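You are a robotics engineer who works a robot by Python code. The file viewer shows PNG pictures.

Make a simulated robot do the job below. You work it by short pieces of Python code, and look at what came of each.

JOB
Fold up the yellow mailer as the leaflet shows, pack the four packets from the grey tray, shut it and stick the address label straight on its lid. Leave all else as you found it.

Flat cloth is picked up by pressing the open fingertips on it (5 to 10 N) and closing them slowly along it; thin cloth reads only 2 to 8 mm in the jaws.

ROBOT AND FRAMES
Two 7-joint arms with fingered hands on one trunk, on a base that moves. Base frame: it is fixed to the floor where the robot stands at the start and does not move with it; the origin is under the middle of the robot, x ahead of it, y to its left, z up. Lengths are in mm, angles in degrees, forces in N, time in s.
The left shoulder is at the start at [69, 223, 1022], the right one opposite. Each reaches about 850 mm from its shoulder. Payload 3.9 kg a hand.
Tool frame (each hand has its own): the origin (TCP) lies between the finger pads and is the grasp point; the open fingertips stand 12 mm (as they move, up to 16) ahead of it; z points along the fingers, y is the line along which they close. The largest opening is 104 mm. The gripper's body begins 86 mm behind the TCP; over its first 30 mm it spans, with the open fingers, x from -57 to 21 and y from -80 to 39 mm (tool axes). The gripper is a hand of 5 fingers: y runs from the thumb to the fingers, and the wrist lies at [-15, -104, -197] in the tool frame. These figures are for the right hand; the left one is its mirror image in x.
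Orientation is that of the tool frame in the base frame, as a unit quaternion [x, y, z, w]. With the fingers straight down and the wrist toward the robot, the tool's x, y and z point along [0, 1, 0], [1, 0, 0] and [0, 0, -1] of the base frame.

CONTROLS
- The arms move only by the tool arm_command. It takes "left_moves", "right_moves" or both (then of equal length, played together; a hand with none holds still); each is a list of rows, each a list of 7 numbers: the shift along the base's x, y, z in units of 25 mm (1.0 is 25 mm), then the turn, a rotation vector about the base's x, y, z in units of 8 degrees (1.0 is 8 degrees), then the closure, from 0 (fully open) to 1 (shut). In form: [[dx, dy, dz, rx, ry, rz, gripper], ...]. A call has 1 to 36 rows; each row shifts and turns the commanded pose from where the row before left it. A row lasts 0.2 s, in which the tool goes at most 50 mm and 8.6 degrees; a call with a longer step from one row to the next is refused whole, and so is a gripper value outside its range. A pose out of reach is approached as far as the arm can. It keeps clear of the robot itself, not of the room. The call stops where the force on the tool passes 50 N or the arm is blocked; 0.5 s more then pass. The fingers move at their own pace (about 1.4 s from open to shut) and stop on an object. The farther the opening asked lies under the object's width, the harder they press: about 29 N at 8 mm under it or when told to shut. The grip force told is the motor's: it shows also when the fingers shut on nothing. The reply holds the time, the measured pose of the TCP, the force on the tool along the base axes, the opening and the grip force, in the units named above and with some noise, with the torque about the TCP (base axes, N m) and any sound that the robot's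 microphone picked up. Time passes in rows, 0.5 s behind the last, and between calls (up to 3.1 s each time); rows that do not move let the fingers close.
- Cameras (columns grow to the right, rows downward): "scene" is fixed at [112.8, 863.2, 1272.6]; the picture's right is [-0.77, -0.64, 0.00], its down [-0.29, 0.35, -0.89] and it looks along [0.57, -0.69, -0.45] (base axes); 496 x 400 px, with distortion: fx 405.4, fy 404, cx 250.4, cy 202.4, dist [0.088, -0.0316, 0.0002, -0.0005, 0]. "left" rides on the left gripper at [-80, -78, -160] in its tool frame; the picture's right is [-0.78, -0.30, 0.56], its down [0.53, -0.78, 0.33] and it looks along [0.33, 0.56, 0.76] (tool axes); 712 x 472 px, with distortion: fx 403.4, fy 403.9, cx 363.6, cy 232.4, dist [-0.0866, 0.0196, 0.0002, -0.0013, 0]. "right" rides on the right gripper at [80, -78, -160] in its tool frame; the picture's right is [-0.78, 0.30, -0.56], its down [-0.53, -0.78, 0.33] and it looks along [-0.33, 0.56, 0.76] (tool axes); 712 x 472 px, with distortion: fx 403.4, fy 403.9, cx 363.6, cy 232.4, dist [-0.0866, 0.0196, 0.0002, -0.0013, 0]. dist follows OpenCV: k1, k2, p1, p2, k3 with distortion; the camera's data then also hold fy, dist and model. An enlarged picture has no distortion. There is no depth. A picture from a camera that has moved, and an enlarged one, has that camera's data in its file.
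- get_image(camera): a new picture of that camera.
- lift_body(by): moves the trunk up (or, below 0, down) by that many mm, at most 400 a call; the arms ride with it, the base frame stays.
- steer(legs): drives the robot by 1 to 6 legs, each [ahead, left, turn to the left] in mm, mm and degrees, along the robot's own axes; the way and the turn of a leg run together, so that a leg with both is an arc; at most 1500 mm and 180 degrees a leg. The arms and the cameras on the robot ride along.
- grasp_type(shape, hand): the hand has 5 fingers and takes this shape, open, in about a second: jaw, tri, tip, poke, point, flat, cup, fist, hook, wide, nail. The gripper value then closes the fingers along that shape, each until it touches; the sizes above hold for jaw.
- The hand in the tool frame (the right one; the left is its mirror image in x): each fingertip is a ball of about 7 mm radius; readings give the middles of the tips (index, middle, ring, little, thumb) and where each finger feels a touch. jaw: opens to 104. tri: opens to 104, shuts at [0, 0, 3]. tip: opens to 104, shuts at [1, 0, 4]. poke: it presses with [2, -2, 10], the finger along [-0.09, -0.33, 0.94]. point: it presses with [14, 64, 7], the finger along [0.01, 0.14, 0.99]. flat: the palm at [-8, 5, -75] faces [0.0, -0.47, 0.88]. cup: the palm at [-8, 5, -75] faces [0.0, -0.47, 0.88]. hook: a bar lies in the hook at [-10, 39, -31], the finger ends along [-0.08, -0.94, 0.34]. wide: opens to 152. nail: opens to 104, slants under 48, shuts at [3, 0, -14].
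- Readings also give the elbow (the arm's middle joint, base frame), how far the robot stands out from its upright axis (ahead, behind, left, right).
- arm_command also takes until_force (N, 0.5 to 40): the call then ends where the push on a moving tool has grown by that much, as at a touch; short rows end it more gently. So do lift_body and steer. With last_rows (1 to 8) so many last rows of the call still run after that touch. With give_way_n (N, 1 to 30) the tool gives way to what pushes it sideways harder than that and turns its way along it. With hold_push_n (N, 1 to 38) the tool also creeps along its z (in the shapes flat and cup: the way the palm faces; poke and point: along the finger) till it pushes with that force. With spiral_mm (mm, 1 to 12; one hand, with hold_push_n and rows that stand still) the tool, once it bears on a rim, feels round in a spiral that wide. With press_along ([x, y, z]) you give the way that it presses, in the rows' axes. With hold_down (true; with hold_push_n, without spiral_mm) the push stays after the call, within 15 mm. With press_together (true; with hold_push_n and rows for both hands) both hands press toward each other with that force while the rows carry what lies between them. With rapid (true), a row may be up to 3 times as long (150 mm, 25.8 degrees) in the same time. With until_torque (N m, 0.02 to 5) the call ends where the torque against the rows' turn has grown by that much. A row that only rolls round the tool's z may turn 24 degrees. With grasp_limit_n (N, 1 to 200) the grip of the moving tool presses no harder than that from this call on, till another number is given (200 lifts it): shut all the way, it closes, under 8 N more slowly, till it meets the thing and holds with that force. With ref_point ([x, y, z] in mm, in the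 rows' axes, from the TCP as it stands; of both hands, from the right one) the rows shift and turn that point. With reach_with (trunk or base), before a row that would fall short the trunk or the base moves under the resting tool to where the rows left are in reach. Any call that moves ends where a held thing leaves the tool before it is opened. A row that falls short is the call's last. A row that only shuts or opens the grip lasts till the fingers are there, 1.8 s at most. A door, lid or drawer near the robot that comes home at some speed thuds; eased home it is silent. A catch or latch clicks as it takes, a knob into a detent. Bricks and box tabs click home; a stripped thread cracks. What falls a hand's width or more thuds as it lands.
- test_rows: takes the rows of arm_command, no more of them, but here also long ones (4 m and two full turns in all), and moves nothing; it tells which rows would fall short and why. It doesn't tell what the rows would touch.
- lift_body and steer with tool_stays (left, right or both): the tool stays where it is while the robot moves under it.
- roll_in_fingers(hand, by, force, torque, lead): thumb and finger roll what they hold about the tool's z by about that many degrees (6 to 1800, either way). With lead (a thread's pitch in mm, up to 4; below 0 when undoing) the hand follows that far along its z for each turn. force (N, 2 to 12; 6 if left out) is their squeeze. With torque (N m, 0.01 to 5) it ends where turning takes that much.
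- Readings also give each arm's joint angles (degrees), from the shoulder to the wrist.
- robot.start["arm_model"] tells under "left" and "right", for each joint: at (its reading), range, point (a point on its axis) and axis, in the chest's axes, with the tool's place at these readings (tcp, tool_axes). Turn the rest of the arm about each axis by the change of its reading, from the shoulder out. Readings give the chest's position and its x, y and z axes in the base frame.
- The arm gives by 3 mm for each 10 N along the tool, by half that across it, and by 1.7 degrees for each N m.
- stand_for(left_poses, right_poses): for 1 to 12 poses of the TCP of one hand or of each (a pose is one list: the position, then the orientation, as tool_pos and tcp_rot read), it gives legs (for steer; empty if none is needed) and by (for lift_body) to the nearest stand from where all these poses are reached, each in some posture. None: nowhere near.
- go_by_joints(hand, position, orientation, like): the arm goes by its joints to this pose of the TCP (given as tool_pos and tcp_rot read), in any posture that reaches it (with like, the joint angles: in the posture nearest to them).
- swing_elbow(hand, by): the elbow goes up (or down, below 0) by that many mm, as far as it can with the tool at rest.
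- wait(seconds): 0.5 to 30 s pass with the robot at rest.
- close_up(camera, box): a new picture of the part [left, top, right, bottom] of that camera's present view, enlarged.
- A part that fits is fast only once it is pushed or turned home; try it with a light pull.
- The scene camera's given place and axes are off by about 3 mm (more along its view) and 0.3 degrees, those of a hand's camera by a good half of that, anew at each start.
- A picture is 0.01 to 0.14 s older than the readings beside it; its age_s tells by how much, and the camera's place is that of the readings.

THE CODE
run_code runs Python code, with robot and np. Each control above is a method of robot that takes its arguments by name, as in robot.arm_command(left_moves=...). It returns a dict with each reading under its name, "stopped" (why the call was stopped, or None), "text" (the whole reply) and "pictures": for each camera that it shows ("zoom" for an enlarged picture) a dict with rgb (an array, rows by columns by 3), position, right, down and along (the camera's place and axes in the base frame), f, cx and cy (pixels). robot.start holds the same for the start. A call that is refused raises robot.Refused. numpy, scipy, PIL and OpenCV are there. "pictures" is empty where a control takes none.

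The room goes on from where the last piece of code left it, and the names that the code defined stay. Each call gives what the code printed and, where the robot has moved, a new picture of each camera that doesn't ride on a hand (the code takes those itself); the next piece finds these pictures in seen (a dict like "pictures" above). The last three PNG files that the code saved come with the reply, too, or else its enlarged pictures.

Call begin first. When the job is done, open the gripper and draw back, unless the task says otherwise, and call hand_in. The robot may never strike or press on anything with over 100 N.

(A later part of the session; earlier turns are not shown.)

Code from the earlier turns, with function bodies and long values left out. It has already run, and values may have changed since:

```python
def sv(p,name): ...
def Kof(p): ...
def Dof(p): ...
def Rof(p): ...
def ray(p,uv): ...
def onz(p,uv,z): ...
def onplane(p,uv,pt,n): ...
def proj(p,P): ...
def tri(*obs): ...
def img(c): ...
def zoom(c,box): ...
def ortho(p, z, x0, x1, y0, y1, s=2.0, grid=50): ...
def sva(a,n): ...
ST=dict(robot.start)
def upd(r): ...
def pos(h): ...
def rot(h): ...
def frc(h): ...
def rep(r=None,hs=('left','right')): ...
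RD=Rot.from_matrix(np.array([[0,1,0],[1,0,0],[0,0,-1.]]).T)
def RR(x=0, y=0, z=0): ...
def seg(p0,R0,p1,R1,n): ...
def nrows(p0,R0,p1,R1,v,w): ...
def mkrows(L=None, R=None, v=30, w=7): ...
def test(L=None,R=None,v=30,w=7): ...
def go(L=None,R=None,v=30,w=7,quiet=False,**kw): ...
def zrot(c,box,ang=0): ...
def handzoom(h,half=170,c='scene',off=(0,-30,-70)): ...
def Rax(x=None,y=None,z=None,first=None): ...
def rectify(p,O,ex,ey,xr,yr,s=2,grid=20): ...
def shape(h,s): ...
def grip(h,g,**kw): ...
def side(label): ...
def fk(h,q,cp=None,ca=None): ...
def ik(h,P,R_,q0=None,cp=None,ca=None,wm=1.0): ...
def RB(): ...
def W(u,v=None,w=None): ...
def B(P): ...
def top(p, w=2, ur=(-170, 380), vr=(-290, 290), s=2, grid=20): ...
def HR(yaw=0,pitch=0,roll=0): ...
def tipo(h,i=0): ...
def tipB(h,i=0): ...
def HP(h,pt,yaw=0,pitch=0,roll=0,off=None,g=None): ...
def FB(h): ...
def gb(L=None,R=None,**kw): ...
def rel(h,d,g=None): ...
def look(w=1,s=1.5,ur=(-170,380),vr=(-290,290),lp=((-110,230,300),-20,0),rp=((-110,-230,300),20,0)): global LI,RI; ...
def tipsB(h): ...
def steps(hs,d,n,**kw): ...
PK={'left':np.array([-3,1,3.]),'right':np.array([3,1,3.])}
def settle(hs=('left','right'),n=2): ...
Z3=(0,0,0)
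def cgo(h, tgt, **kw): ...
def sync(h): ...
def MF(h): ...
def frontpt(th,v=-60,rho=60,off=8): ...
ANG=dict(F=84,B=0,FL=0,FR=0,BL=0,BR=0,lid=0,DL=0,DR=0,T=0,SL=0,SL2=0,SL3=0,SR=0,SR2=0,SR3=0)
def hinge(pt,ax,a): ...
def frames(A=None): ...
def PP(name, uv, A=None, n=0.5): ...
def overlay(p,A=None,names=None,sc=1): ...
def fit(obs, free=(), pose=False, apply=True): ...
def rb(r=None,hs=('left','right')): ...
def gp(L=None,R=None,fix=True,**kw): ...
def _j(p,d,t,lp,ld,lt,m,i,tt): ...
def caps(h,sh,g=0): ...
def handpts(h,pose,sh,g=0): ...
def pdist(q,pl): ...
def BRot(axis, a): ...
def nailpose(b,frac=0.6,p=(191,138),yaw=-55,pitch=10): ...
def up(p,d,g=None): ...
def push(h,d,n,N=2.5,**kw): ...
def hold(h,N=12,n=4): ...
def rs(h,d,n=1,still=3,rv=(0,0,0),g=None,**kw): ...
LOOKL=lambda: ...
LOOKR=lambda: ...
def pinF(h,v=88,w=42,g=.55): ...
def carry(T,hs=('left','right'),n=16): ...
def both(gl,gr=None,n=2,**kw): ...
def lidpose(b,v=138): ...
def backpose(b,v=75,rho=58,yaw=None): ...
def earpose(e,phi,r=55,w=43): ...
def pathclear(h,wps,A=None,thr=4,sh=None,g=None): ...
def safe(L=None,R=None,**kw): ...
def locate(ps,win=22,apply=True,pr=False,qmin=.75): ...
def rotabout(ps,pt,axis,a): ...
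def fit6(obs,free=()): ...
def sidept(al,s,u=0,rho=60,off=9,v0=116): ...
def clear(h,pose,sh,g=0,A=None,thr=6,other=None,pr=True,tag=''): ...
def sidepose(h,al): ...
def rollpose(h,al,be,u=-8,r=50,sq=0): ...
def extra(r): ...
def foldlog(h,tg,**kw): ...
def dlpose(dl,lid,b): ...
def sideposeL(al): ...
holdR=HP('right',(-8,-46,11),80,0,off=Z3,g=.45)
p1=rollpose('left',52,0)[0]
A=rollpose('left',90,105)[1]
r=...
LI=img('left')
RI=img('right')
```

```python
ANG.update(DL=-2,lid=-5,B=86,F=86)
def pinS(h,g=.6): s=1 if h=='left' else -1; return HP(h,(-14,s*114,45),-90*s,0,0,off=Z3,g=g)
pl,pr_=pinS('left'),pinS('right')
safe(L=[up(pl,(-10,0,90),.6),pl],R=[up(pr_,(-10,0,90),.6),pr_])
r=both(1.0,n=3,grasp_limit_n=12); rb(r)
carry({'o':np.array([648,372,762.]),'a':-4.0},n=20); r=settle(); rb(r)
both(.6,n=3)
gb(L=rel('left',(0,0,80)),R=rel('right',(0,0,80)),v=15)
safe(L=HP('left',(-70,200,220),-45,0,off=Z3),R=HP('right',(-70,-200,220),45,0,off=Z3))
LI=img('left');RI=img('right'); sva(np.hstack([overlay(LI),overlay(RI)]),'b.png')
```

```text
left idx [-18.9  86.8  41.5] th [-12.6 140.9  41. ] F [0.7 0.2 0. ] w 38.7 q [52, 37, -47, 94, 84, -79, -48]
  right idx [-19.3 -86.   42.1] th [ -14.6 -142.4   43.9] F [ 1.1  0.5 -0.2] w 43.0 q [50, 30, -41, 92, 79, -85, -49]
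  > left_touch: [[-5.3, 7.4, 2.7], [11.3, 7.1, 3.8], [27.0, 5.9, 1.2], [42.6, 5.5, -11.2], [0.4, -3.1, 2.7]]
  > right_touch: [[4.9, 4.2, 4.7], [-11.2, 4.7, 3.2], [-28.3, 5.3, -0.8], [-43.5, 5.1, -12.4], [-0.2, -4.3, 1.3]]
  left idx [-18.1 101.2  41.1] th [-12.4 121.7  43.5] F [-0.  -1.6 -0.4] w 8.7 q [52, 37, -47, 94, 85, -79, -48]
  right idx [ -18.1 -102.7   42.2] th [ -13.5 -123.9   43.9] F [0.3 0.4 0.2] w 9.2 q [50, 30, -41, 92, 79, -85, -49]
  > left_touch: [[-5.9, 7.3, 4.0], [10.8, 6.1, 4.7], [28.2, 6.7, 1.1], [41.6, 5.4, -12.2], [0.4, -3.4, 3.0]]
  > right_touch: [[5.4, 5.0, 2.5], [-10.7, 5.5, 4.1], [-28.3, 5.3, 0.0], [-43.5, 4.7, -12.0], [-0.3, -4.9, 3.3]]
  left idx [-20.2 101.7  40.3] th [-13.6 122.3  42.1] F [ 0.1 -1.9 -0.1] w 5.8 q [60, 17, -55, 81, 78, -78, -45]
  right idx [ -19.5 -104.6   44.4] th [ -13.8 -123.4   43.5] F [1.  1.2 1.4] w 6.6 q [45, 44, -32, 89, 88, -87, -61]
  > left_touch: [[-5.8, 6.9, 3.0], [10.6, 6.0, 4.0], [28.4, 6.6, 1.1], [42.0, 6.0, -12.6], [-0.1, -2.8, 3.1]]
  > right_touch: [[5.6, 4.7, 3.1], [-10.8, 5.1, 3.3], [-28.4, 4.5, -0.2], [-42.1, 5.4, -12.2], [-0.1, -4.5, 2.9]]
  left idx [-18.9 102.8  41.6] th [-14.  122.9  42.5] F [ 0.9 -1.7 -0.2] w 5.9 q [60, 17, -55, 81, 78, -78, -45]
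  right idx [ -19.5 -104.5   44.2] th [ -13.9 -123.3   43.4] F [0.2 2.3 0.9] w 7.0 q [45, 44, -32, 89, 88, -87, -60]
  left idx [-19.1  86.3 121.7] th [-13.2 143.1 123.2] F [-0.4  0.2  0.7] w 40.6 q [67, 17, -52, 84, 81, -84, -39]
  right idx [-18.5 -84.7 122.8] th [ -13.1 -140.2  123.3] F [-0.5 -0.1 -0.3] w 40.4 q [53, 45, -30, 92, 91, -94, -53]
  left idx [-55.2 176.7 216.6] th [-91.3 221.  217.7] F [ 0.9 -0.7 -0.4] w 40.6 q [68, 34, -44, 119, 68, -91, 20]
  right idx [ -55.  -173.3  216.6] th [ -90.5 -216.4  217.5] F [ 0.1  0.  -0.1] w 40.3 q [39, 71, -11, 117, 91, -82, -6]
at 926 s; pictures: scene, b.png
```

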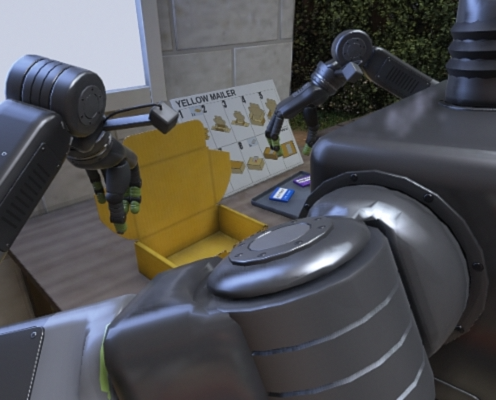

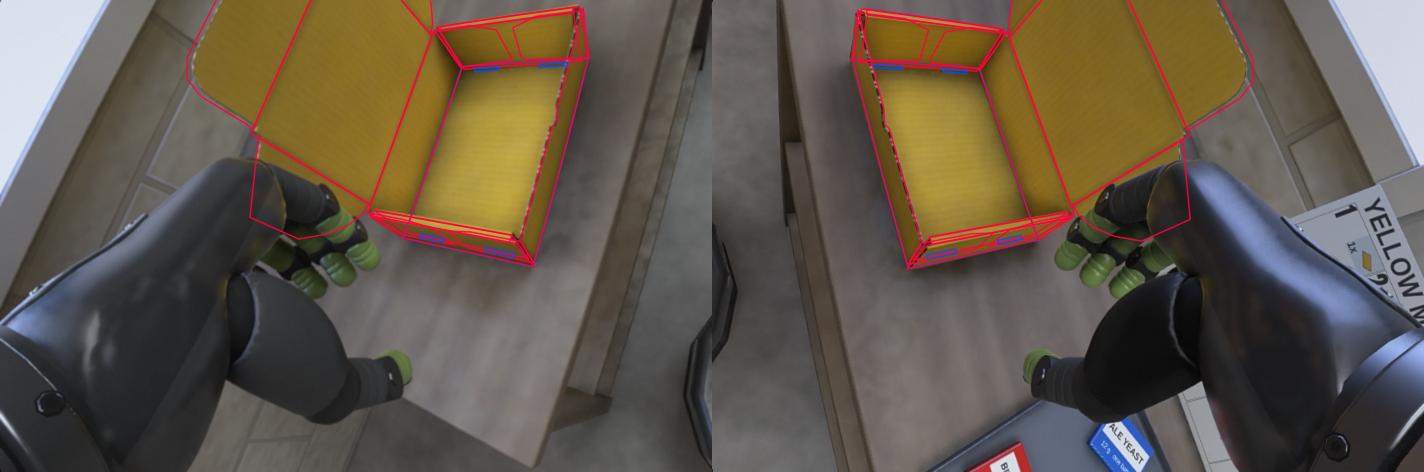

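```python
r=upd(robot.steer(legs=[[-35,-235,-5]])); print(ST['robot x, y, heading'],ST['chest position'])
def WR(yaw=0,pitch=0,roll=0): return RR(z=yaw)*RR(y=-pitch)*RR(x=roll)*RD
gp(L=HP('left',(-90,200,220),-45,0,off=Z3),R=(np.array([560,-150,940.]),WR(15,0),0))
RA=img('right')
gp(R=(np.array([640,-190,930.]),WR(60,5),0))
RB_=img('right')
sv(RA,'a.png'); sv(RB_,'b.png')
sva(np.hstack([ortho(RA,775,500,790,-200,120,2.2,20),ortho(RB_,775,500,790,-200,120,2.2,20)]),'c.png')
```

```text
[107.9, 268.6, -5.1] [101.7, 266.7, 1121.9]
  left idx [-73.9 176.1 216.4] th [-109.9  220.5  217.3] F [-0.2 -0.3 -0.3] w 40.6 q [46, 74, -20, 108, 96, -79, -17]
  right idx [   0.1 -503.9  174. ] th [-110.7 -546.8  175.7] F [-0.  -0.8  0. ] w 99.6 q [41, 65, -17, 105, 73, -78, 3]
  right idx [  52.1 -503.7  171.4] th [   5.4 -612.5  162.1] F [ 0.   0.8 -0.5] w 99.6 q [69, 45, -26, 52, 87, -96, -68]
at 937 s; pictures: scene, a.png, b.png, c.png
```

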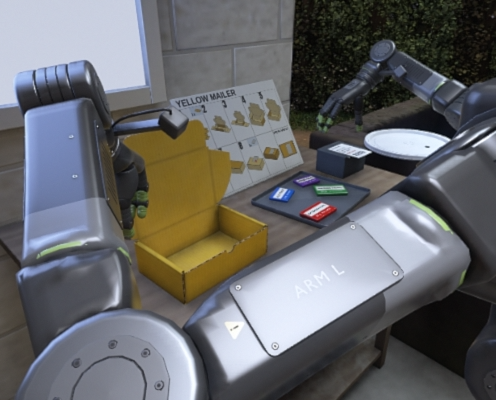

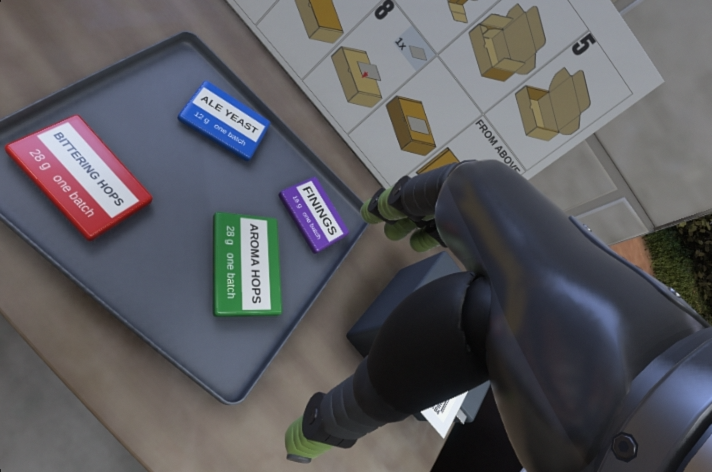

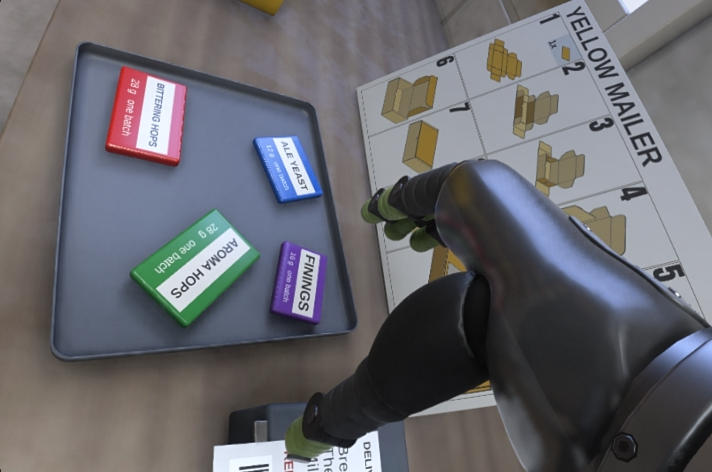

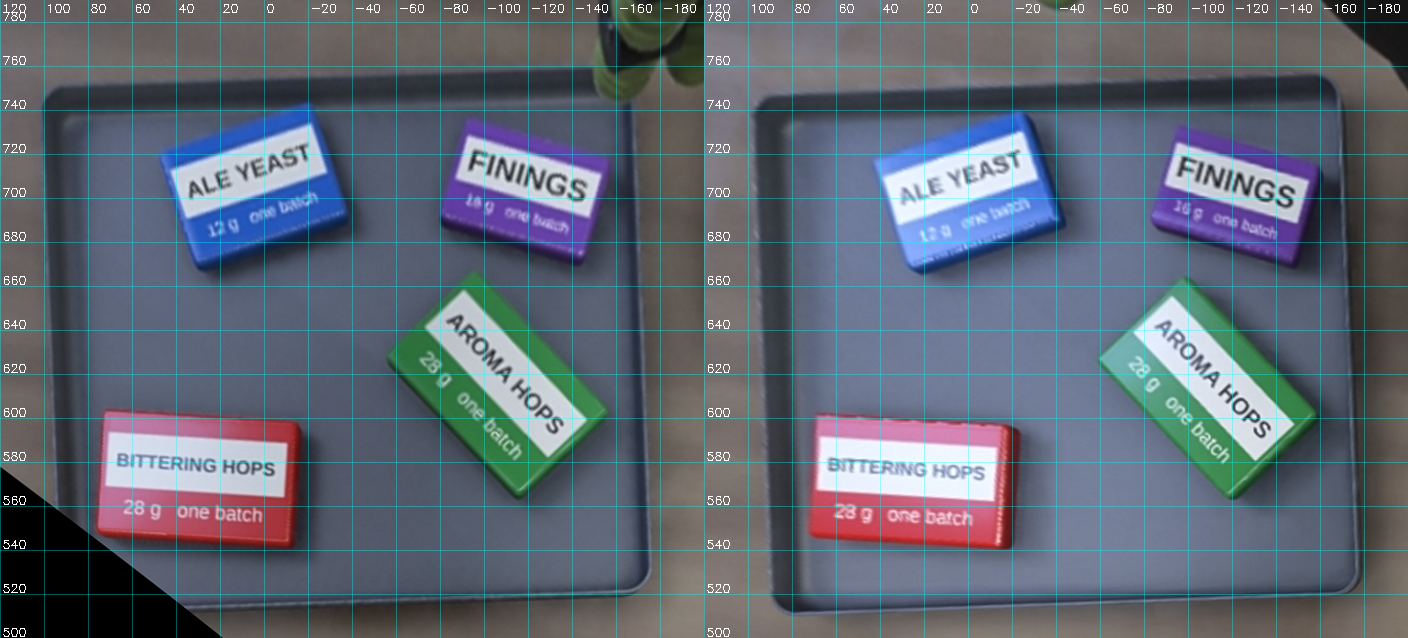

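```python
print(tri((RA,(240,217)),(RB_,(229,227))))
print(tri((RA,(268,220)),(RB_,(251,247))), tri((RA,(271,310)),(RB_,(180,311))))
print(tri((RA,(205,87)),(RB_,(274,138))))
print('rim',tri((RA,(190,33)),(RB_,(312,104))),tri((RA,(232,402)),(RB_,(58,357))))
NOTRAY=True
PKT={'red':((572,28),-3.9,56),'green':((614,-107.5),-45,55),'blue':((704,2),19,48),'purple':((702,-120),-16,44)}
def grasppose(c,yaw,wd,z,extra=16):
    R_=WR(yaw); g=float(np.clip(1-(wd+extra)/104,0,1)); return (np.array([c[0],c[1],z])-R_.apply([-4,0,0]),R_,g)
ps=grasppose(*PKT['red'],800)
gp(R=[(ps[0]+[0,-40,110],ps[1],ps[2]),ps])
r=gb(R=(pos('right')+[0,0,-35],None,None),v=2.5,until_force=2.5); print(pos('right'),ST['right_fingertips'])
sv(img('right'),'a.png')
```

```text
(array([640.3, -73.5, 773.7]), [1.8, 1.8])
(array([657.1, -92.2, 776.7]), [1.3, 1.3]) (array([ 597.7, -147.8,  776.5]), [0.5, 0.5])
(array([692.8,  30.2, 787.6]), [9.7, 9.7])
rim (array([742.4,  93.4, 778.9]), [1.2, 1.2]) (array([ 525.2, -173.7,  762.8]), [1.0, 1.0])
  right idx [  -8.2 -338.7   32.1] th [ -95.9 -345.5   33. ] F [ 0.3  1.1 -0.6] w 71.4 q [38, 41, -41, 116, 27, -84, 47]
  > right_touch: [-, [-7.7, 43.1, 11.9], -, -, -]
  > stopped in row 13 (right hand): the force on the tool changed by as much as was asked; the commanded pose now lies on the row's line, as far along as the tool got
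  right idx [  -8.3 -338.5    9.7] th [ -96.  -345.5   10.4] F [-0.6 -0.1  2.2] w 71.4 q [36, 40, -42, 114, 25, -80, 47]
[572.1  31.9 775.7] [[5.9, 43.7, 3.9], [-11.0, 43.2, 3.6], [-27.5, 44.3, -0.3], [-41.8, 45.0, -12.7], [-0.8, -44.0, 3.4]]
at 946 s; pictures: scene, a.png
```

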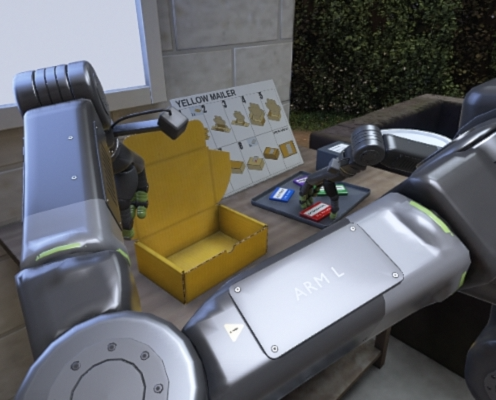

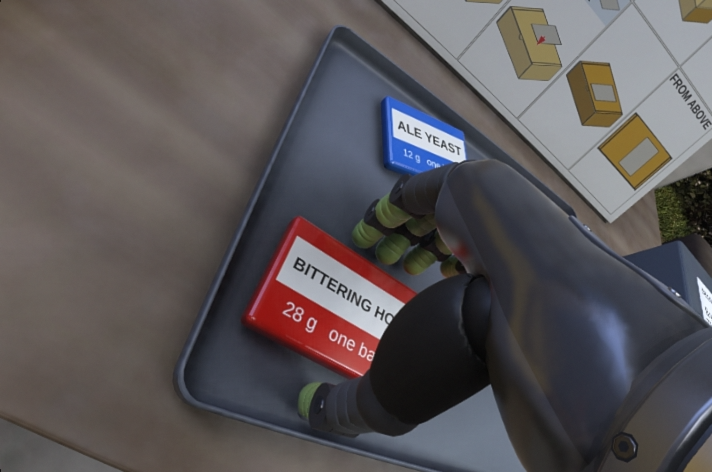

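```python
rs('right',(0,0,1),1,still=0)
r=rs('right',(0,0,0),5,g=.7,grasp_limit_n=10); print(ST['right_gripper_width'],ST['right_gripper_force'])
r=rs('right',(0,0,40),8); print(ST['right_gripper_width'],ST['right_gripper_force'])
sv(img('right'),'a.png')
```

```text
r idx [  -8.8 -338.4    9.8] th [ -96.5 -345.4   10.7] F [0.2 0.3 0. ] o [ 0.8  0.3 -0.1] [None, [-7.2, 44.3, 12.1], None, None, None]  []
r idx [ -20.6 -338.5    9.4] th [ -88.  -345.1   11.1] F [0.1 0.1 0.1] o [ 0.2 -0.5  0.5] [[6.1, 27.7, 3.7], [-10.4, 27.2, 3.9], [-28.4, 27.5, 0.6], None, [-0.5, -31.4, 3.5]]  []
51.7 10.1
r idx [ -20.2 -338.6   49.7] th [ -87.6 -345.1   51.4] F [-0.  -0.1 -0.3] o [0.3 0.4 0. ] [[6.3, 28.4, 4.2], [-12.0, 26.8, 4.0], [-27.5, 27.2, 1.5], None, [0.1, -30.9, 2.7]]  []
51.6 9.9
at 951 s; pictures: scene, a.png
```

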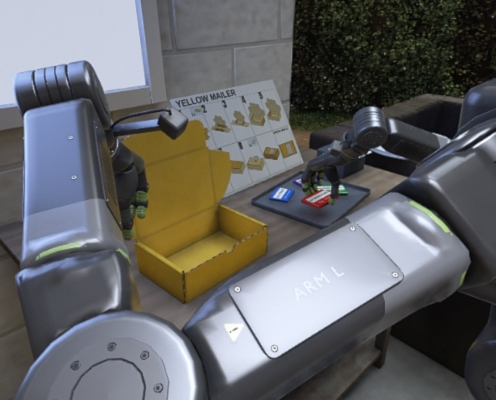

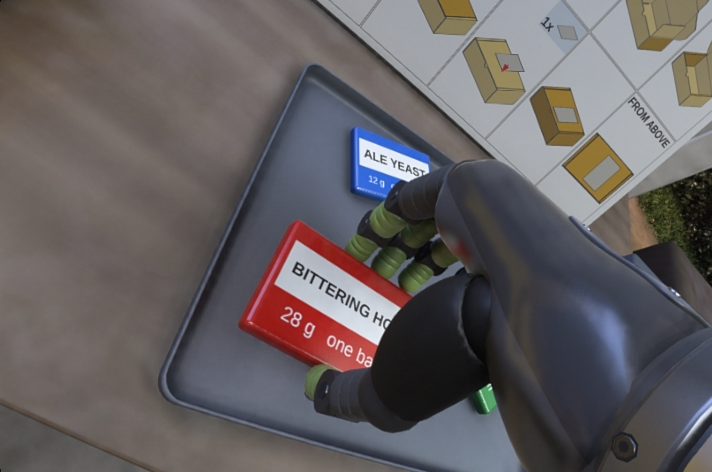

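```python
gp(L=HP('left',(-70,330,200),-60,0,off=Z3))
LI=img('left'); sva(overlay(LI),'a.png')
def place(v,u=3,w0=0,wd=52,yaw=0):
    ps=HP('right',(u,v,w0+13),yaw,0,0,off=(-4,-1,0))
    r=go(R=(np.r_[pos('right')[:2],905],None,None),quiet=True,v=20)
    if r['stopped']: rb(r); raise RuntimeError
    safe(R=[up(ps,(-25,0,125-w0)),up(ps,(0,0,90-w0)),up(ps,14)],v=20)
    print('w',ST['right_gripper_width'])
    r=gb(R=rel('right',(0,0,-25)),v=2.5,until_force=2.5)
    r=rs('right',(0,0,1),3,g=float(1-(wd+15)/104))
    for i in range(2):
        r=gb(R=(np.r_[pos('right')[:2],895],None,None),v=12)
        if not r['stopped']: break
place(49)
LI=img('left'); sv(img('right'),'b.png')
```

```text
> right_touch: [[5.6, 27.7, 5.0], [-11.5, 27.4, 4.3], [-27.8, 27.1, 2.2], -, [-0.2, -30.2, 3.1]]
  left idx [-62.  302.2 196.9] th [-85.4 354.3 197.8] F [-0.5 -0.  -0.3] w 40.6 q [51, 70, -20, 77, 102, -95, -56]
  > right_touch: [[6.9, 26.7, 4.2], [-11.6, 27.2, 4.3], [-28.0, 27.3, 0.6], -, [0.4, -31.7, 3.6]]
  right idx [37.9 59.1 21.2] th [-30.3  52.1  22. ] F [-0.4  0.2 -0.5] w 51.7 q [76, -19, -90, 53, 35, -75, 78]
w 51.7
  > right_touch: [[6.9, 28.7, 4.3], [-10.9, 26.0, 4.1], [-28.5, 26.9, 1.7], -, [-0.2, -30.2, 3.1]]
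  > stopped in row 7 (right hand): the force on the tool changed by as much as was asked; the commanded pose now lies on the row's line, as far along as the tool got
  right idx [35.9 60.2 10.1] th [-32.3  53.1  10.9] F [ 0.4 -0.4  1.3] w 51.1 q [75, -20, -90, 51, 34, -74, 78]
r idx [43.4 56.8  9.3] th [-36.6  52.   11.5] F [ 0.1 -0.1  0.2] o [ 0.2 -0.1 -0.1] None  []
  right idx [ 44.3  56.1 128.2] th [-35.7  51.3 130.4] F [ 0.4 -0.1  0.5] w 68.3 q [88, -18, -85, 60, 44, -84, 76]
at 970 s; pictures: scene, a.png, b.png
```

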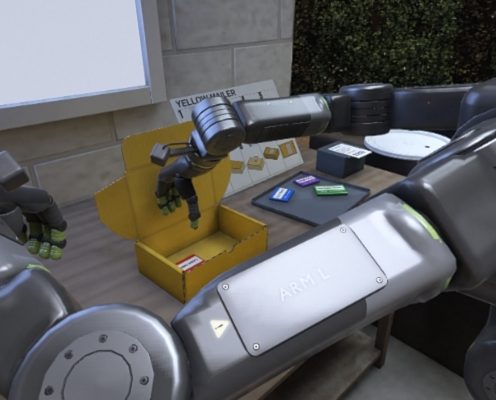

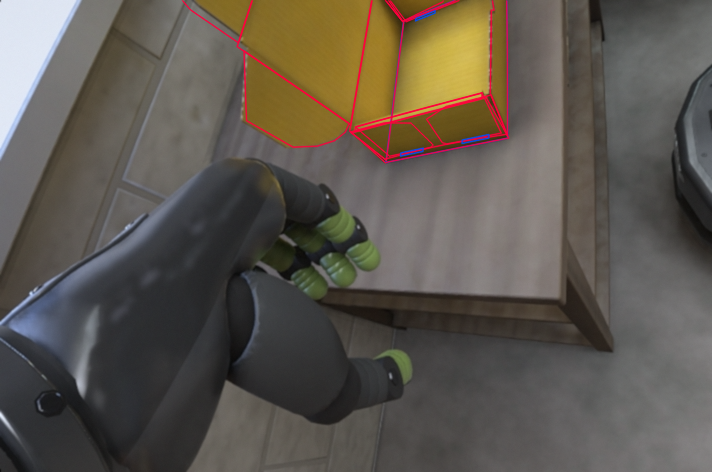

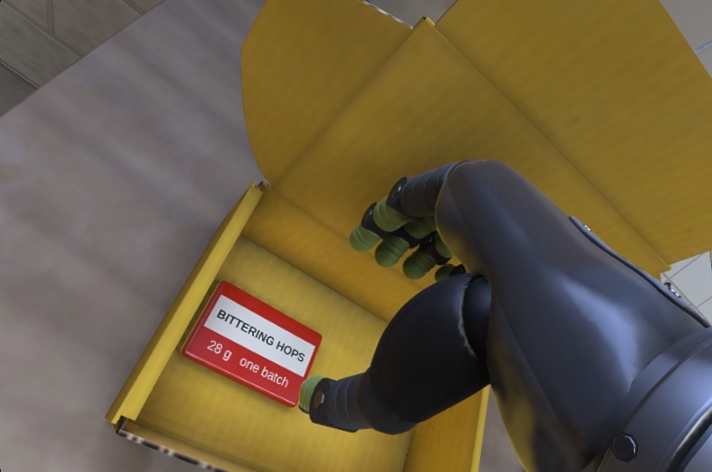

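```python
def pick(c,yaw,wd,xo=-4,extra=14):
    R_=WR(yaw); g=float(np.clip(1-(wd+extra)/104,0,1)); P=np.array([c[0],c[1],792.])-R_.apply([xo,0,0])
    safe(R=[(np.r_[pos('right')[:2]-[30,0],905],None,None),(P+[0,0,105],R_,g),(P,R_,g)])
    RI=img('right')
    r=gb(R=(pos('right')+[0,0,-22],None,None),v=2.5,until_force=2.5); print(pos('right'))
    if pos('right')[2]>777.5: sv(img('right'),'a.png'); raise RuntimeError('touched early')
    rs('right',(0,0,1),1,still=0)
    r=rs('right',(0,0,0),5,g=float(1-(wd-22)/104),grasp_limit_n=10); w=ST['right_gripper_width']
    r=rs('right',(0,0,40),8); print('w',w,ST['right_gripper_width'],ST['right_gripper_force'])
    return img('right')
RI=pick((614,-107.5),-45,54,xo=-11); sv(RI,'a.png')
```

```text
right idx [  39.1 -495.8   24. ] th [ -25.1 -446.3   26.9] F [ 0.6 -0.6 -0.7] w 69.1 q [78, 52, -90, 98, 40, -79, 95]
  > stopped in row 9 (right hand): the force on the tool changed by as much as was asked; the commanded pose now lies on the row's line, as far along as the tool got
  right idx [  41.1 -495.9   11. ] th [ -24.  -445.6   12.5] F [0.2 0.1 0.5] w 67.6 q [76, 52, -90, 97, 39, -78, 96]
[ 622.2 -100.2  777. ]
r idx [  41.  -496.7   10.7] th [ -24.  -446.2   12.4] F [ 0.6 -0.4 -0.6] o [-0.1 -0.3 -0.1] None  []
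r idx [  36.4 -491.1   10.6] th [ -18.8 -450.7   11.7] F [0.1 0.2 0.1] o [ 0.3 -0.1  0.3] [[5.8, 28.9, 3.7], [-11.1, 28.9, 3.7], [-27.8, 29.7, 1.5], None, [0.4, -29.0, 3.4]]  []
r idx [  35.9 -491.6   50.5] th [ -19.2 -451.2   51.6] F [ 0.4  0.1 -0.3] o [-0.5  0.7 -0.5] [[6.3, 29.2, 3.9], [-11.2, 29.3, 4.9], [-27.9, 28.7, 3.2], None, [0.5, -29.5, 2.3]]  []
w 52.6 52.6 9.8
at 984 s; pictures: scene, a.png
```

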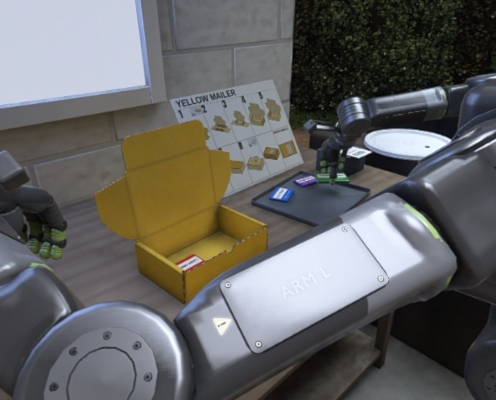

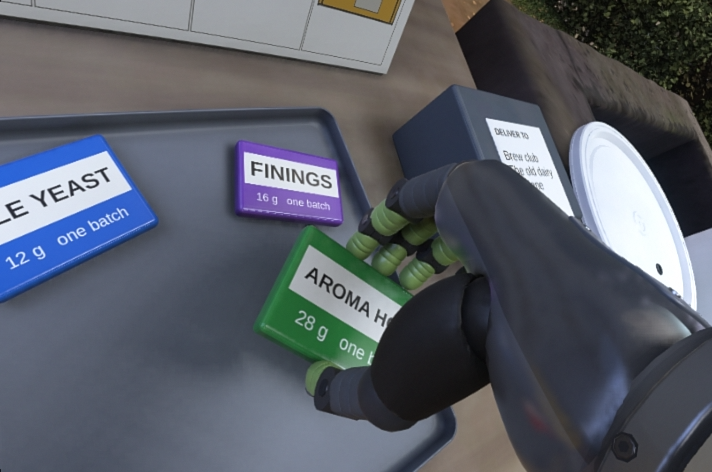

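```python
for uv in[(255,330),(310,226)]: 
    P=onz(RI,uv,pos('right')[2]-0.5); print(rot('right').inv().apply(P-pos('right')))
place(-43)
RI=img('right'); sva(top(RI,13,(-100,100),(-130,130),3),'a.png')
safe(R=[(np.r_[pos('right')[:2]-[30,0],905],None,None),(np.array([640,-170,900.]),WR(10),0)])
RA=img('right'); sva(ortho(RA,776,620,790,-190,110,3,10),'b.png')
```

```text
[ 38.5 -32.1   0.6]
[36.6 24.4  0.5]
  > right_touch: [[7.1, 29.6, 4.2], [-10.7, 29.0, 3.1], [-28.1, 29.4, 3.0], -, [0.1, -29.6, 3.1]]
  right idx [ 37.3 -32.8  23.8] th [-30.3 -40.2  24.1] F [ 0.   0.9 -0.5] w 52.0 q [80, -1, -94, 76, 39, -77, 84]
w 52.0
  > right_touch: [[5.9, 29.3, 4.1], [-11.0, 29.1, 2.6], [-26.8, 28.8, 1.8], -, [-0.8, -28.8, 3.1]]
  > stopped in row 7 (right hand): the force on the tool changed by as much as was asked; the commanded pose now lies on the row's line, as far along as the tool got
  right idx [ 35.6 -32.2   9.6] th [-32.3 -38.5  10. ] F [0.1 0.1 0.5] w 52.6 q [78, -2, -94, 75, 38, -76, 84]
r idx [ 42.3 -32.5   9.2] th [-40.4 -39.2  11. ] F [-0.2 -0.1  0.4] o [-0.3 -0.4 -0.8] None  []
  right idx [ 42.4 -31.5 129.4] th [-40.2 -38.2 131.2] F [-0.8 -0.1 -0.2] w 66.7 q [88, 0, -86, 81, 46, -86, 80]
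  right idx [  85.9 -521.4  133.6] th [ -28.3 -555.1  135.6] F [-0.4 -0.1  0.6] w 104.1 q [85, 66, -80, 86, 82, -54, 6]
at 1005 s; pictures: scene, a.png, b.png
```

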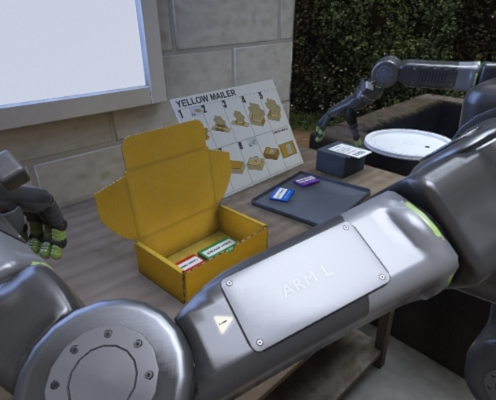

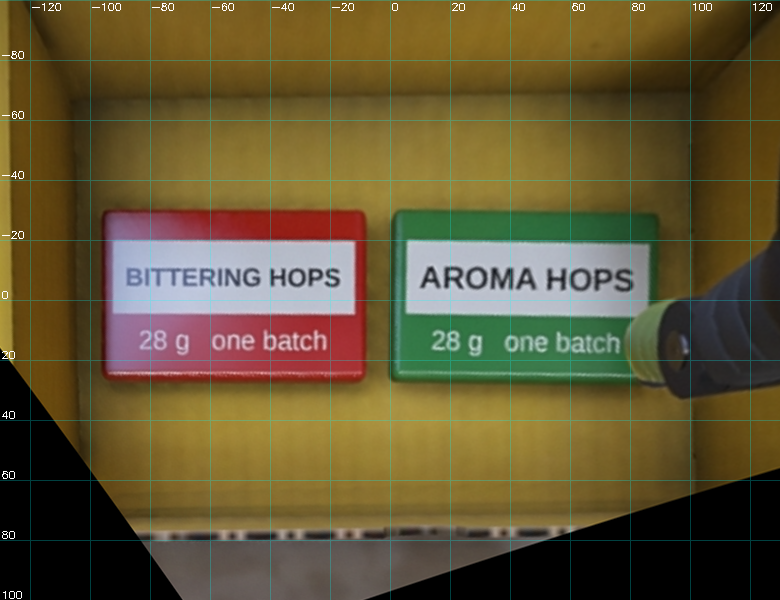

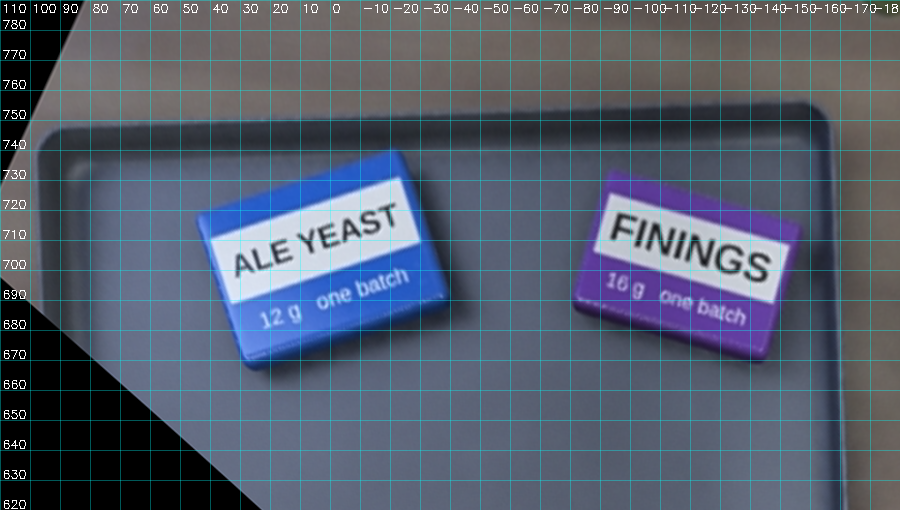

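```python
shape('right','poke')
def drag(c,d,yaw=0):
    R_=WR(yaw,35); P=np.array([c[0],c[1],795.])-R_.apply(PK['right'])
    gp(R=[(P+[0,0,60],R_,None),(P,R_,None)])
    r=gb(R=(pos('right')+[0,0,-20],None,None),v=2,until_force=2); print(pos('right')+rot('right').apply(tipo('right')))
    n=12; r=upd(robot.arm_command(right_moves=[[d[0]/25/n,d[1]/25/n,0,0,0,0,0]]*n,hold_push_n=3,press_along=[0,0,-1])); rb(r,['right'])
    gb(R=(pos('right')+[0,0,50],None,None),v=15)
drag((705,3),(-45,0))
drag((703,-119),(-45,25))
gp(R=(np.array([600,-170,900.]),WR(10),0))
RA=img('right'); sva(ortho(RA,776,600,790,-190,110,3,10),'b.png')
```

```text
right idx [  84.4 -365.3   32.8] th [  55.6 -362.8   66.6] F [-0.1 -0.4  0.1] w 0.0 q [51, 48, -70, 98, -14, -42, 84]
  > right_touch: [[2.1, -3.4, 7.3], -, -, -, -]
  > stopped in row 10 (right hand): the force on the tool changed by as much as was asked; the commanded pose now lies on the row's line, as far along as the tool got
  right idx [  82.5 -365.9   16.4] th [  55.1 -363.1   50.2] F [ 0.1 -0.2  1.9] w 0.0 q [49, 47, -69, 96, -17, -40, 86]
[704.8   1.2 778.4]
  > right_touch: [[1.8, -3.4, 7.4], -, -, -, -]
  right idx [  35.7 -368.    15.2] th [   8.7 -365.8   49.7] F [-0.5  0.2  3.2] w 0.0 q [43, 52, -67, 105, -21, -44, 88]
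  right idx [  32.6 -367.2   65.5] th [   7.6 -365.3   99.3] F [-0.7 -0.3 -0.5] w 0.0 q [48, 54, -66, 111, -11, -48, 81]
  right idx [  88.7 -487.9   32.4] th [  61.3 -485.9   66.6] F [-0.6  0.4  0.2] w 0.0 q [46, 58, -62, 90, -12, -22, 84]
  > right_touch: [[2.7, -1.7, 7.6], -, -, -, -]
  > stopped in row 10 (right hand): the force on the tool changed by as much as was asked; the commanded pose now lies on the row's line, as far along as the tool got
  right idx [  89.2 -487.5   18.1] th [  60.4 -485.5   51.2] F [-1.7  0.3  1.5] w 0.0 q [44, 57, -59, 88, -15, -21, 86]
[ 703.  -120.5  780.1]
  > right_touch: [[4.5, -0.4, 7.6], -, -, -, -]
  right idx [  39.1 -468.1   16.4] th [  13.  -464.6   50.4] F [ 0.6 -0.6  3.9] w 0.0 q [35, 60, -55, 100, -20, -29, 88]
  right idx [  41.3 -466.5   65.5] th [  12.9 -465.    99. ] F [-0.2  1.2  0. ] w 0.0 q [41, 65, -57, 106, -8, -32, 82]
  right idx [ -10.5 -541.5  134.6] th [ -14.9 -539.4  178.3] F [-0.4 -0.8  0.2] w 0.0 q [79, 73, -74, 96, 80, -55, 9]
at 1030 s; pictures: scene, b.png
```

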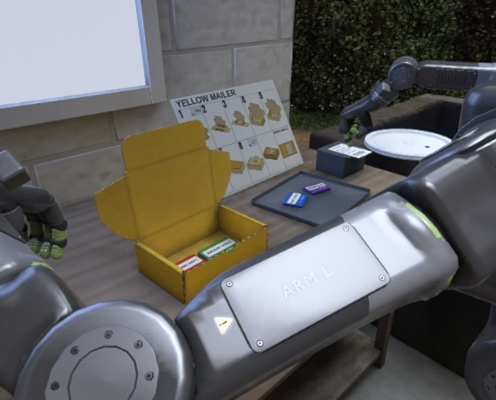

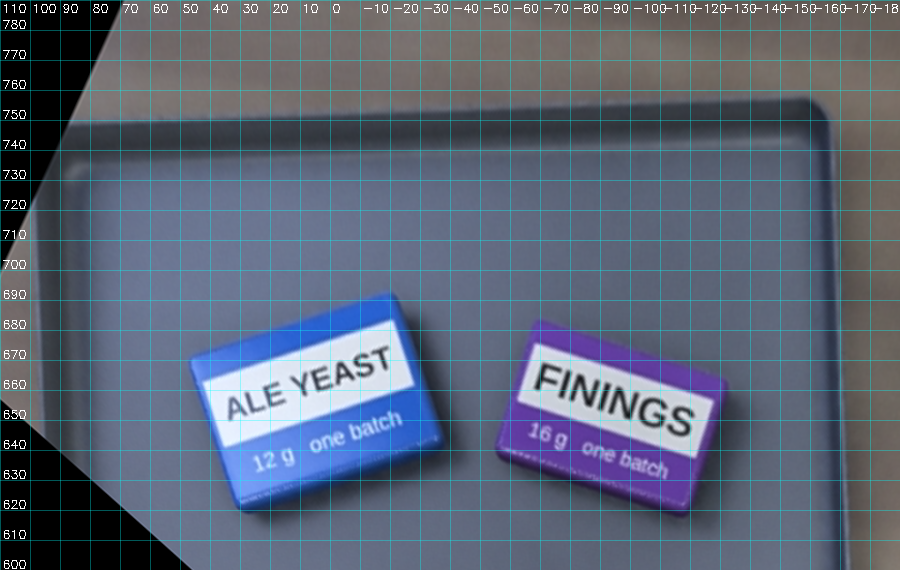

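```python
shape('right','jaw')
RI=pick((657.5,5),18,50,xo=-7); sv(RI,'a.png')
```

```text
right idx [  66.3 -336.9   26.7] th [  -4.4 -372.4   27.4] F [0.7 0.1 0.3] w 63.7 q [74, 49, -82, 93, 59, -48, 29]
  > right_touch: [-, [-6.3, 37.8, 11.4], -, -, -]
  > stopped in row 9 (right hand): the force on the tool changed by as much as was asked; the commanded pose now lies on the row's line, as far along as the tool got
  right idx [  65.8 -337.4   10.5] th [  -4.9 -372.9   11. ] F [-0.4  0.1  0.9] w 63.7 q [72, 48, -82, 92, 57, -47, 29]
[655.5  12.4 776. ]
r idx [  66.1 -337.9   10.9] th [  -4.5 -373.4   11.6] F [-0.9  0.7 -0.1] o [ 1.2 -0.8  0.4] [None, [-7.5, 39.1, 12.0], None, None, None]  []
r idx [  60.6 -341.4   10.9] th [   3.2 -369.8   12.3] F [0.1 0.1 0.3] o [ 0.1  0.4 -1. ] [[5.8, 28.0, 4.5], [-11.5, 28.1, 4.1], [-28.7, 28.4, 4.2], None, [1.1, -27.6, 3.8]]  []
r idx [  61.  -341.5   50.4] th [   3.9 -370.6   50.8] F [-0.4  0.3 -0.3] o [-0.4  0.8  0. ] [[6.5, 27.9, 3.7], [-11.0, 27.2, 3.6], [-28.4, 28.1, 4.5], None, [0.6, -27.2, 4.2]]  []
w 50.4 49.8 9.6
at 1042 s; pictures: scene, a.png
```

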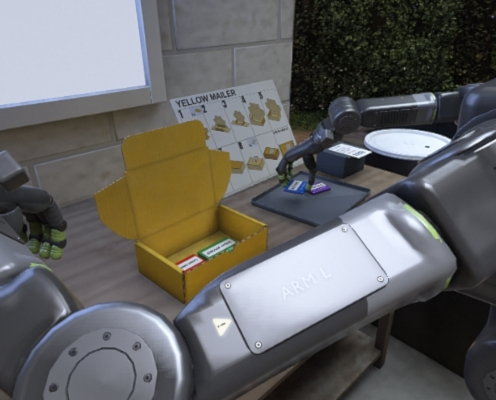

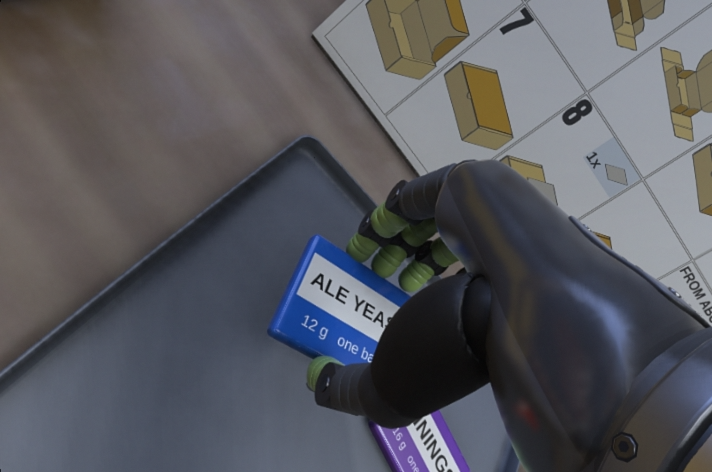

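```python
place(52,u=2,w0=12,wd=50)
RI=pick((652,-94),-17,44,xo=-8); sv(RI,'a.png')
if ST['right_gripper_width']>35:
    place(-42,u=2,w0=12,wd=44)
    RI=img('right'); sva(top(RI,22,(-100,100),(-130,130),3),'b.png')
```

```text
> right_touch: [[6.4, 27.8, 4.1], [-11.1, 27.2, 3.8], [-28.0, 29.3, 3.5], -, [0.7, -26.9, 4.3]]
  right idx [35.1 62.3 34.8] th [-29.6  56.   34.9] F [0.3 0.4 0.2] w 49.8 q [80, -20, -93, 53, 40, -74, 80]
w 49.8
  > right_touch: [[4.4, 27.6, 4.1], [-9.9, 27.9, 4.1], [-26.4, 28.0, 2.6], -, [-0.1, -27.6, 4.0]]
  > stopped in row 9 (right hand): the force on the tool changed by as much as was asked; the commanded pose now lies on the row's line, as far along as the tool got
  right idx [36.8 63.3 20.5] th [-29.   57.1  19.8] F [0.2 0.1 1.1] w 50.1 q [78, -20, -93, 52, 39, -73, 80]
r idx [44.2 62.9 19.3] th [-36.9  57.6  20.2] F [-0.   0.  -0.1] o [-0.1 -0.2 -0.4] None  []
  right idx [ 43.9  62.5 131.8] th [-37.2  57.  132.3] F [-0.5 -0.5 -0.5] w 65.2 q [88, -18, -85, 59, 45, -83, 77]
  right idx [  74.1 -458.2   27.1] th [   1.7 -447.8   27.8] F [-0.6 -0.1 -0.6] w 58.2 q [74, 53, -84, 93, 44, -60, 64]
  > stopped in row 9 (right hand): the force on the tool changed by as much as was asked; the commanded pose now lies on the row's line, as far along as the tool got
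  right idx [  75.3 -456.9    9.7] th [   3.  -446.5   10.4] F [0.7 0.4 0.4] w 58.0 q [73, 53, -84, 92, 42, -58, 65]
[656.  -84.5 775.5]
r idx [  74.9 -456.9    9.9] th [   2.6 -446.6   10.6] F [ 0.2 -0.8  0.5] o [ 0.2 -0.3  0.2] None  []
r idx [  70.5 -455.7   10.3] th [  10.5 -448.7   10.7] F [ 0.  -0.2  0.2] o [-0.3 -0.5 -0.4] [[6.0, 24.6, 4.6], [-11.1, 24.3, 3.2], [-28.2, 23.6, 3.3], None, [-0.3, -23.6, 3.2]]  []
r idx [  69.4 -456.5   51.4] th [   9.4 -449.5   51.8] F [-0.2  0.  -0.3] o [ 0.1 -0.2  0.7] [[6.0, 25.3, 3.7], [-10.8, 25.2, 3.6], [-26.8, 23.7, 3.8], None, [0.6, -22.9, 2.8]]  []
w 42.7 42.7 10.3
  > right_touch: [[6.1, 25.9, 4.7], [-11.4, 25.3, 6.0], [-24.9, 23.7, 7.0], -, [1.0, -23.4, 2.9]]
  right idx [ 32.9 -32.   36.1] th [-26.  -37.6  37.4] F [-0.1 -0.5  0.4] w 42.1 q [78, -1, -90, 76, 38, -79, 82]
w 42.1
  > right_touch: [[5.4, 25.6, 3.5], [-9.7, 24.7, 6.2], [-28.5, 24.2, 9.2], -, [0.2, -23.5, 3.1]]
  > stopped in row 6 (right hand): the force on the tool changed by as much as was asked; the commanded pose now lies on the row's line, as far along as the tool got
  right idx [ 32.8 -30.8  26.3] th [-26.2 -37.9  27.3] F [-0.8  0.5  2.4] w 42.6 q [78, -1, -91, 76, 37, -78, 82]
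r idx [ 38.6 -31.2  27. ] th [-33.7 -37.1  27.3] F [-0.1  0.   0.4] o [-0.3 -0.9  0.6] None  []
  right idx [ 37.3 -31.2 128.8] th [-35.  -37.1 129.2] F [-0.8  0.   0. ] w 59.0 q [86, 0, -84, 81, 44, -87, 78]
at 1086 s; pictures: scene, a.png, b.png
```

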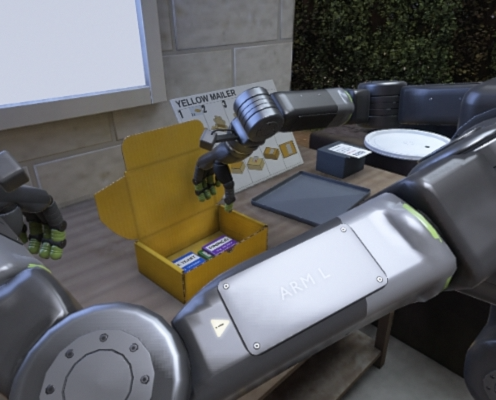

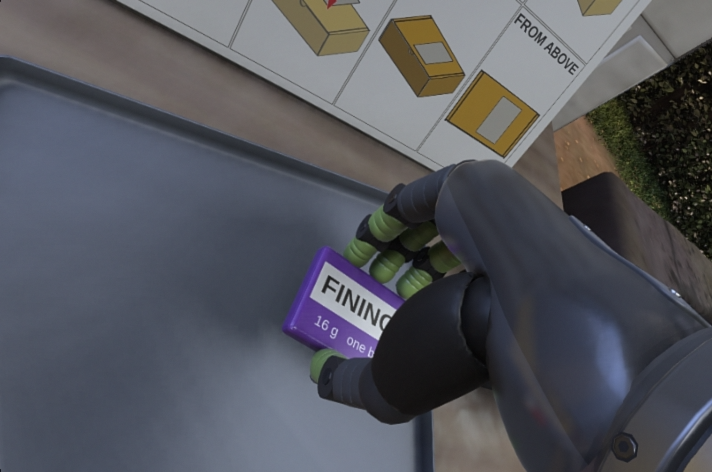

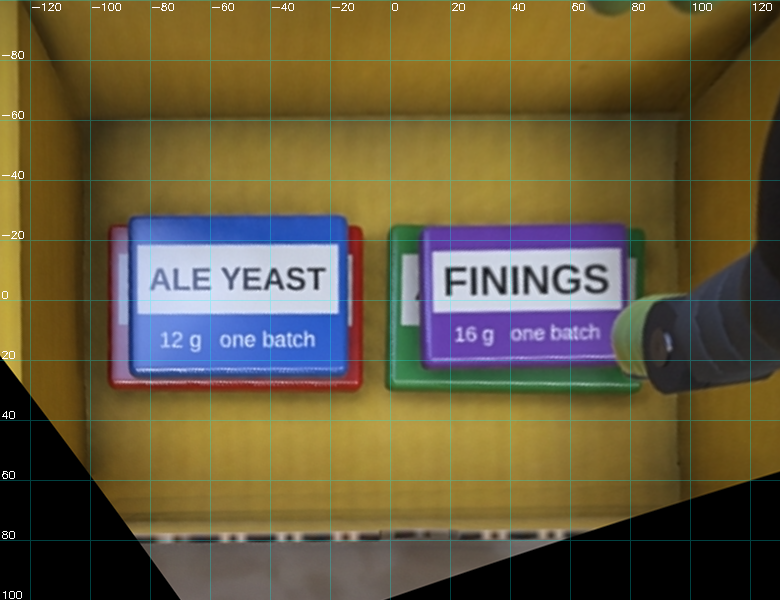

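```python
safe(R=[rel('right',(-40,0,30)),HP('right',(-110,-200,230),35,0,off=Z3)],L=HP('left',(-110,220,230),-35,0,off=Z3))
r=upd(robot.steer(legs=[[30,135,1]])); r=upd(robot.lift_body(by=40)); print(ST['robot x, y, heading'],ST['chest position'])
safe(L=HP('left',(-90,230,250),-45,8,off=Z3),R=HP('right',(-90,-230,250),45,8,off=Z3))
LI=img('left');RI=img('right'); sva(overlay(LI),'a.png'); sva(overlay(RI),'b.png')
```

```text
left idx [-89.4 198.9 225.2] th [-132.4  236.5  226.5] F [-0.1  0.5 -0.4] w 40.6 q [37, 84, -14, 114, 97, -72, -8]
  right idx [ -81.5 -174.7  226.8] th [-137.5 -220.7  226.8] F [ 0.2 -0.3 -0.3] w 59.0 q [90, 38, -69, 123, 69, -81, 46]
[145.5, 401.6, -4.3] [132.0, 403.2, 1160.7]
  left idx [-75.4 206.2 250.4] th [-110.9  250.3  243.6] F [-0.2  0.5  1.3] w 40.6 q [39, 65, -19, 125, 84, -73, 0]
  right idx [ -69.2 -199.1  251.3] th [-115.5 -254.   241.1] F [-0.3 -0.4  0.2] w 59.0 q [55, 71, -39, 125, 86, -63, 3]
at 1097 s; pictures: scene, a.png, b.png
```

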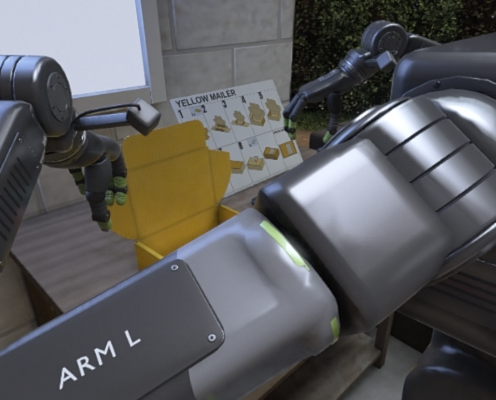

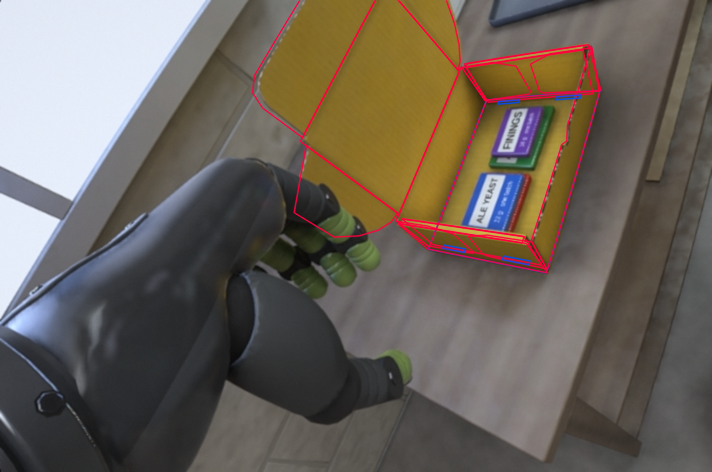

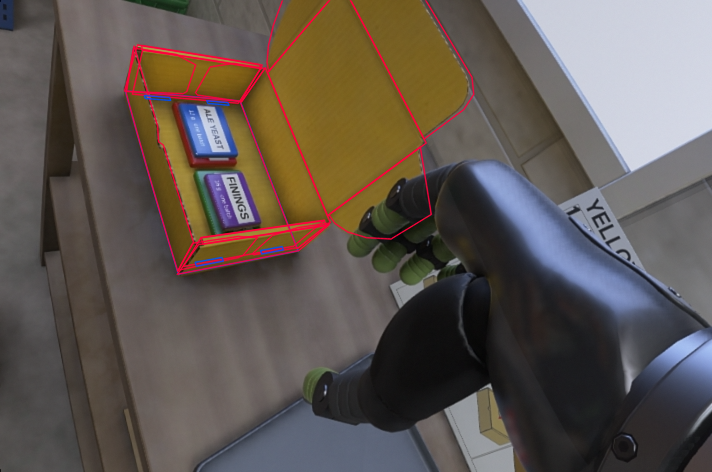

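```python
ANG.update(lid=-4,T=1); NOTRAY=False
def tuckpose(tau,v=-50,r=50,g=1.0):
    dl=np.interp(tau,[0,8,25,60,100],[0,11,8,0,-5]); A={'T':tau,'lid':-4+dl}
    lean=tau+dl-8; pitch=np.interp(lean,[-8,20,90],[3,20,74])
    return HP('right',PP('T',(289+r,v),A,.3),0,pitch,0,off=(0,0,3),g=g),A
holdL=HP('left',(-6,53,31),-85,0,off=Z3,g=.62)
clear('left',holdL,'jaw',.62,thr=10); print(ik('left',holdL[0],holdL[1]))
q=None
for tau in(0,8,25,45,60,80,102):
    ps,A=tuckpose(tau); o=clear('right',ps,'jaw',1,A,other=('left',holdL,'jaw',.62),pr=False); s=ik('right',ps[0],ps[1],q); q=s[0]; print(tau,o,q,round(s[1],1),clear('left',holdL,'jaw',.62,A,pr=False,thr=10))
test(R=[up(tuckpose(0)[0],(-20,0,45))]+[tuckpose(t)[0] for t in(0,8,25,45,60,80,102)])
```

```text
left jaw | SL2:th0 5o, SL3:th0 5o
(array([ 48.9,  23.1, -48.4,  79.4,  74.1, -73.6, -49. ]), np.float64(0.0007437450041063114), np.float64(41.362167229424855))
0 ['T:idx2 -3o'] [ 82.6  16.  -63.4  82.1  41.9 -89.6  54.3] 0.0 ['SL2:th0 5o', 'SL3:th0 5o']
8 ['T:idx2 -3o'] [ 78.   22.  -65.7 103.   30.6 -92.6  65.2] 0.0 ['SL2:th0 5o', 'SL3:th0 5o']
25 ['T:mid2 -3o'] [ 75.3  24.3 -69.1 109.7  19.5 -90.7  70. ] 0.0 ['SL2:th0 5o', 'SL3:th0 5o']
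45 ['T:mid2 -3o'] [ 71.4  26.2 -74.5 114.3   2.8 -87.8  76. ] 0.0 ['SL2:th0 5o', 'SL3:th0 5o']
60 ['T:mid2 -3o'] [ 68.3  27.2 -79.2 115.1 -11.  -85.5  81. ] 0.0 ['SL2:th0 5o', 'SL3:th0 5o']
80 ['T:mid2 -3o'] [ 63.8  27.6 -86.5 112.6 -32.7 -83.8  90.1] 0.0 ['SL2:th0 5o', 'SL3:th0 5o']
102 ['T:mid2 -3o'] [ 60.5  25.8 -94.1 102.9 -54.4 -85.2 102.8] 0.0 ['SL2:th0 5o', 'SL3:th0 5o']
every row is in reach
right fingertips at the last pose, as now bent (base frame): [[719.0, 321.0, 1010.0], [718.0, 305.0, 1011.0], [714.0, 289.0, 1011.0], [701.0, 274.0, 1017.0], [697.0, 317.0, 940.0]]
at 1097 s; pictures: scene
```

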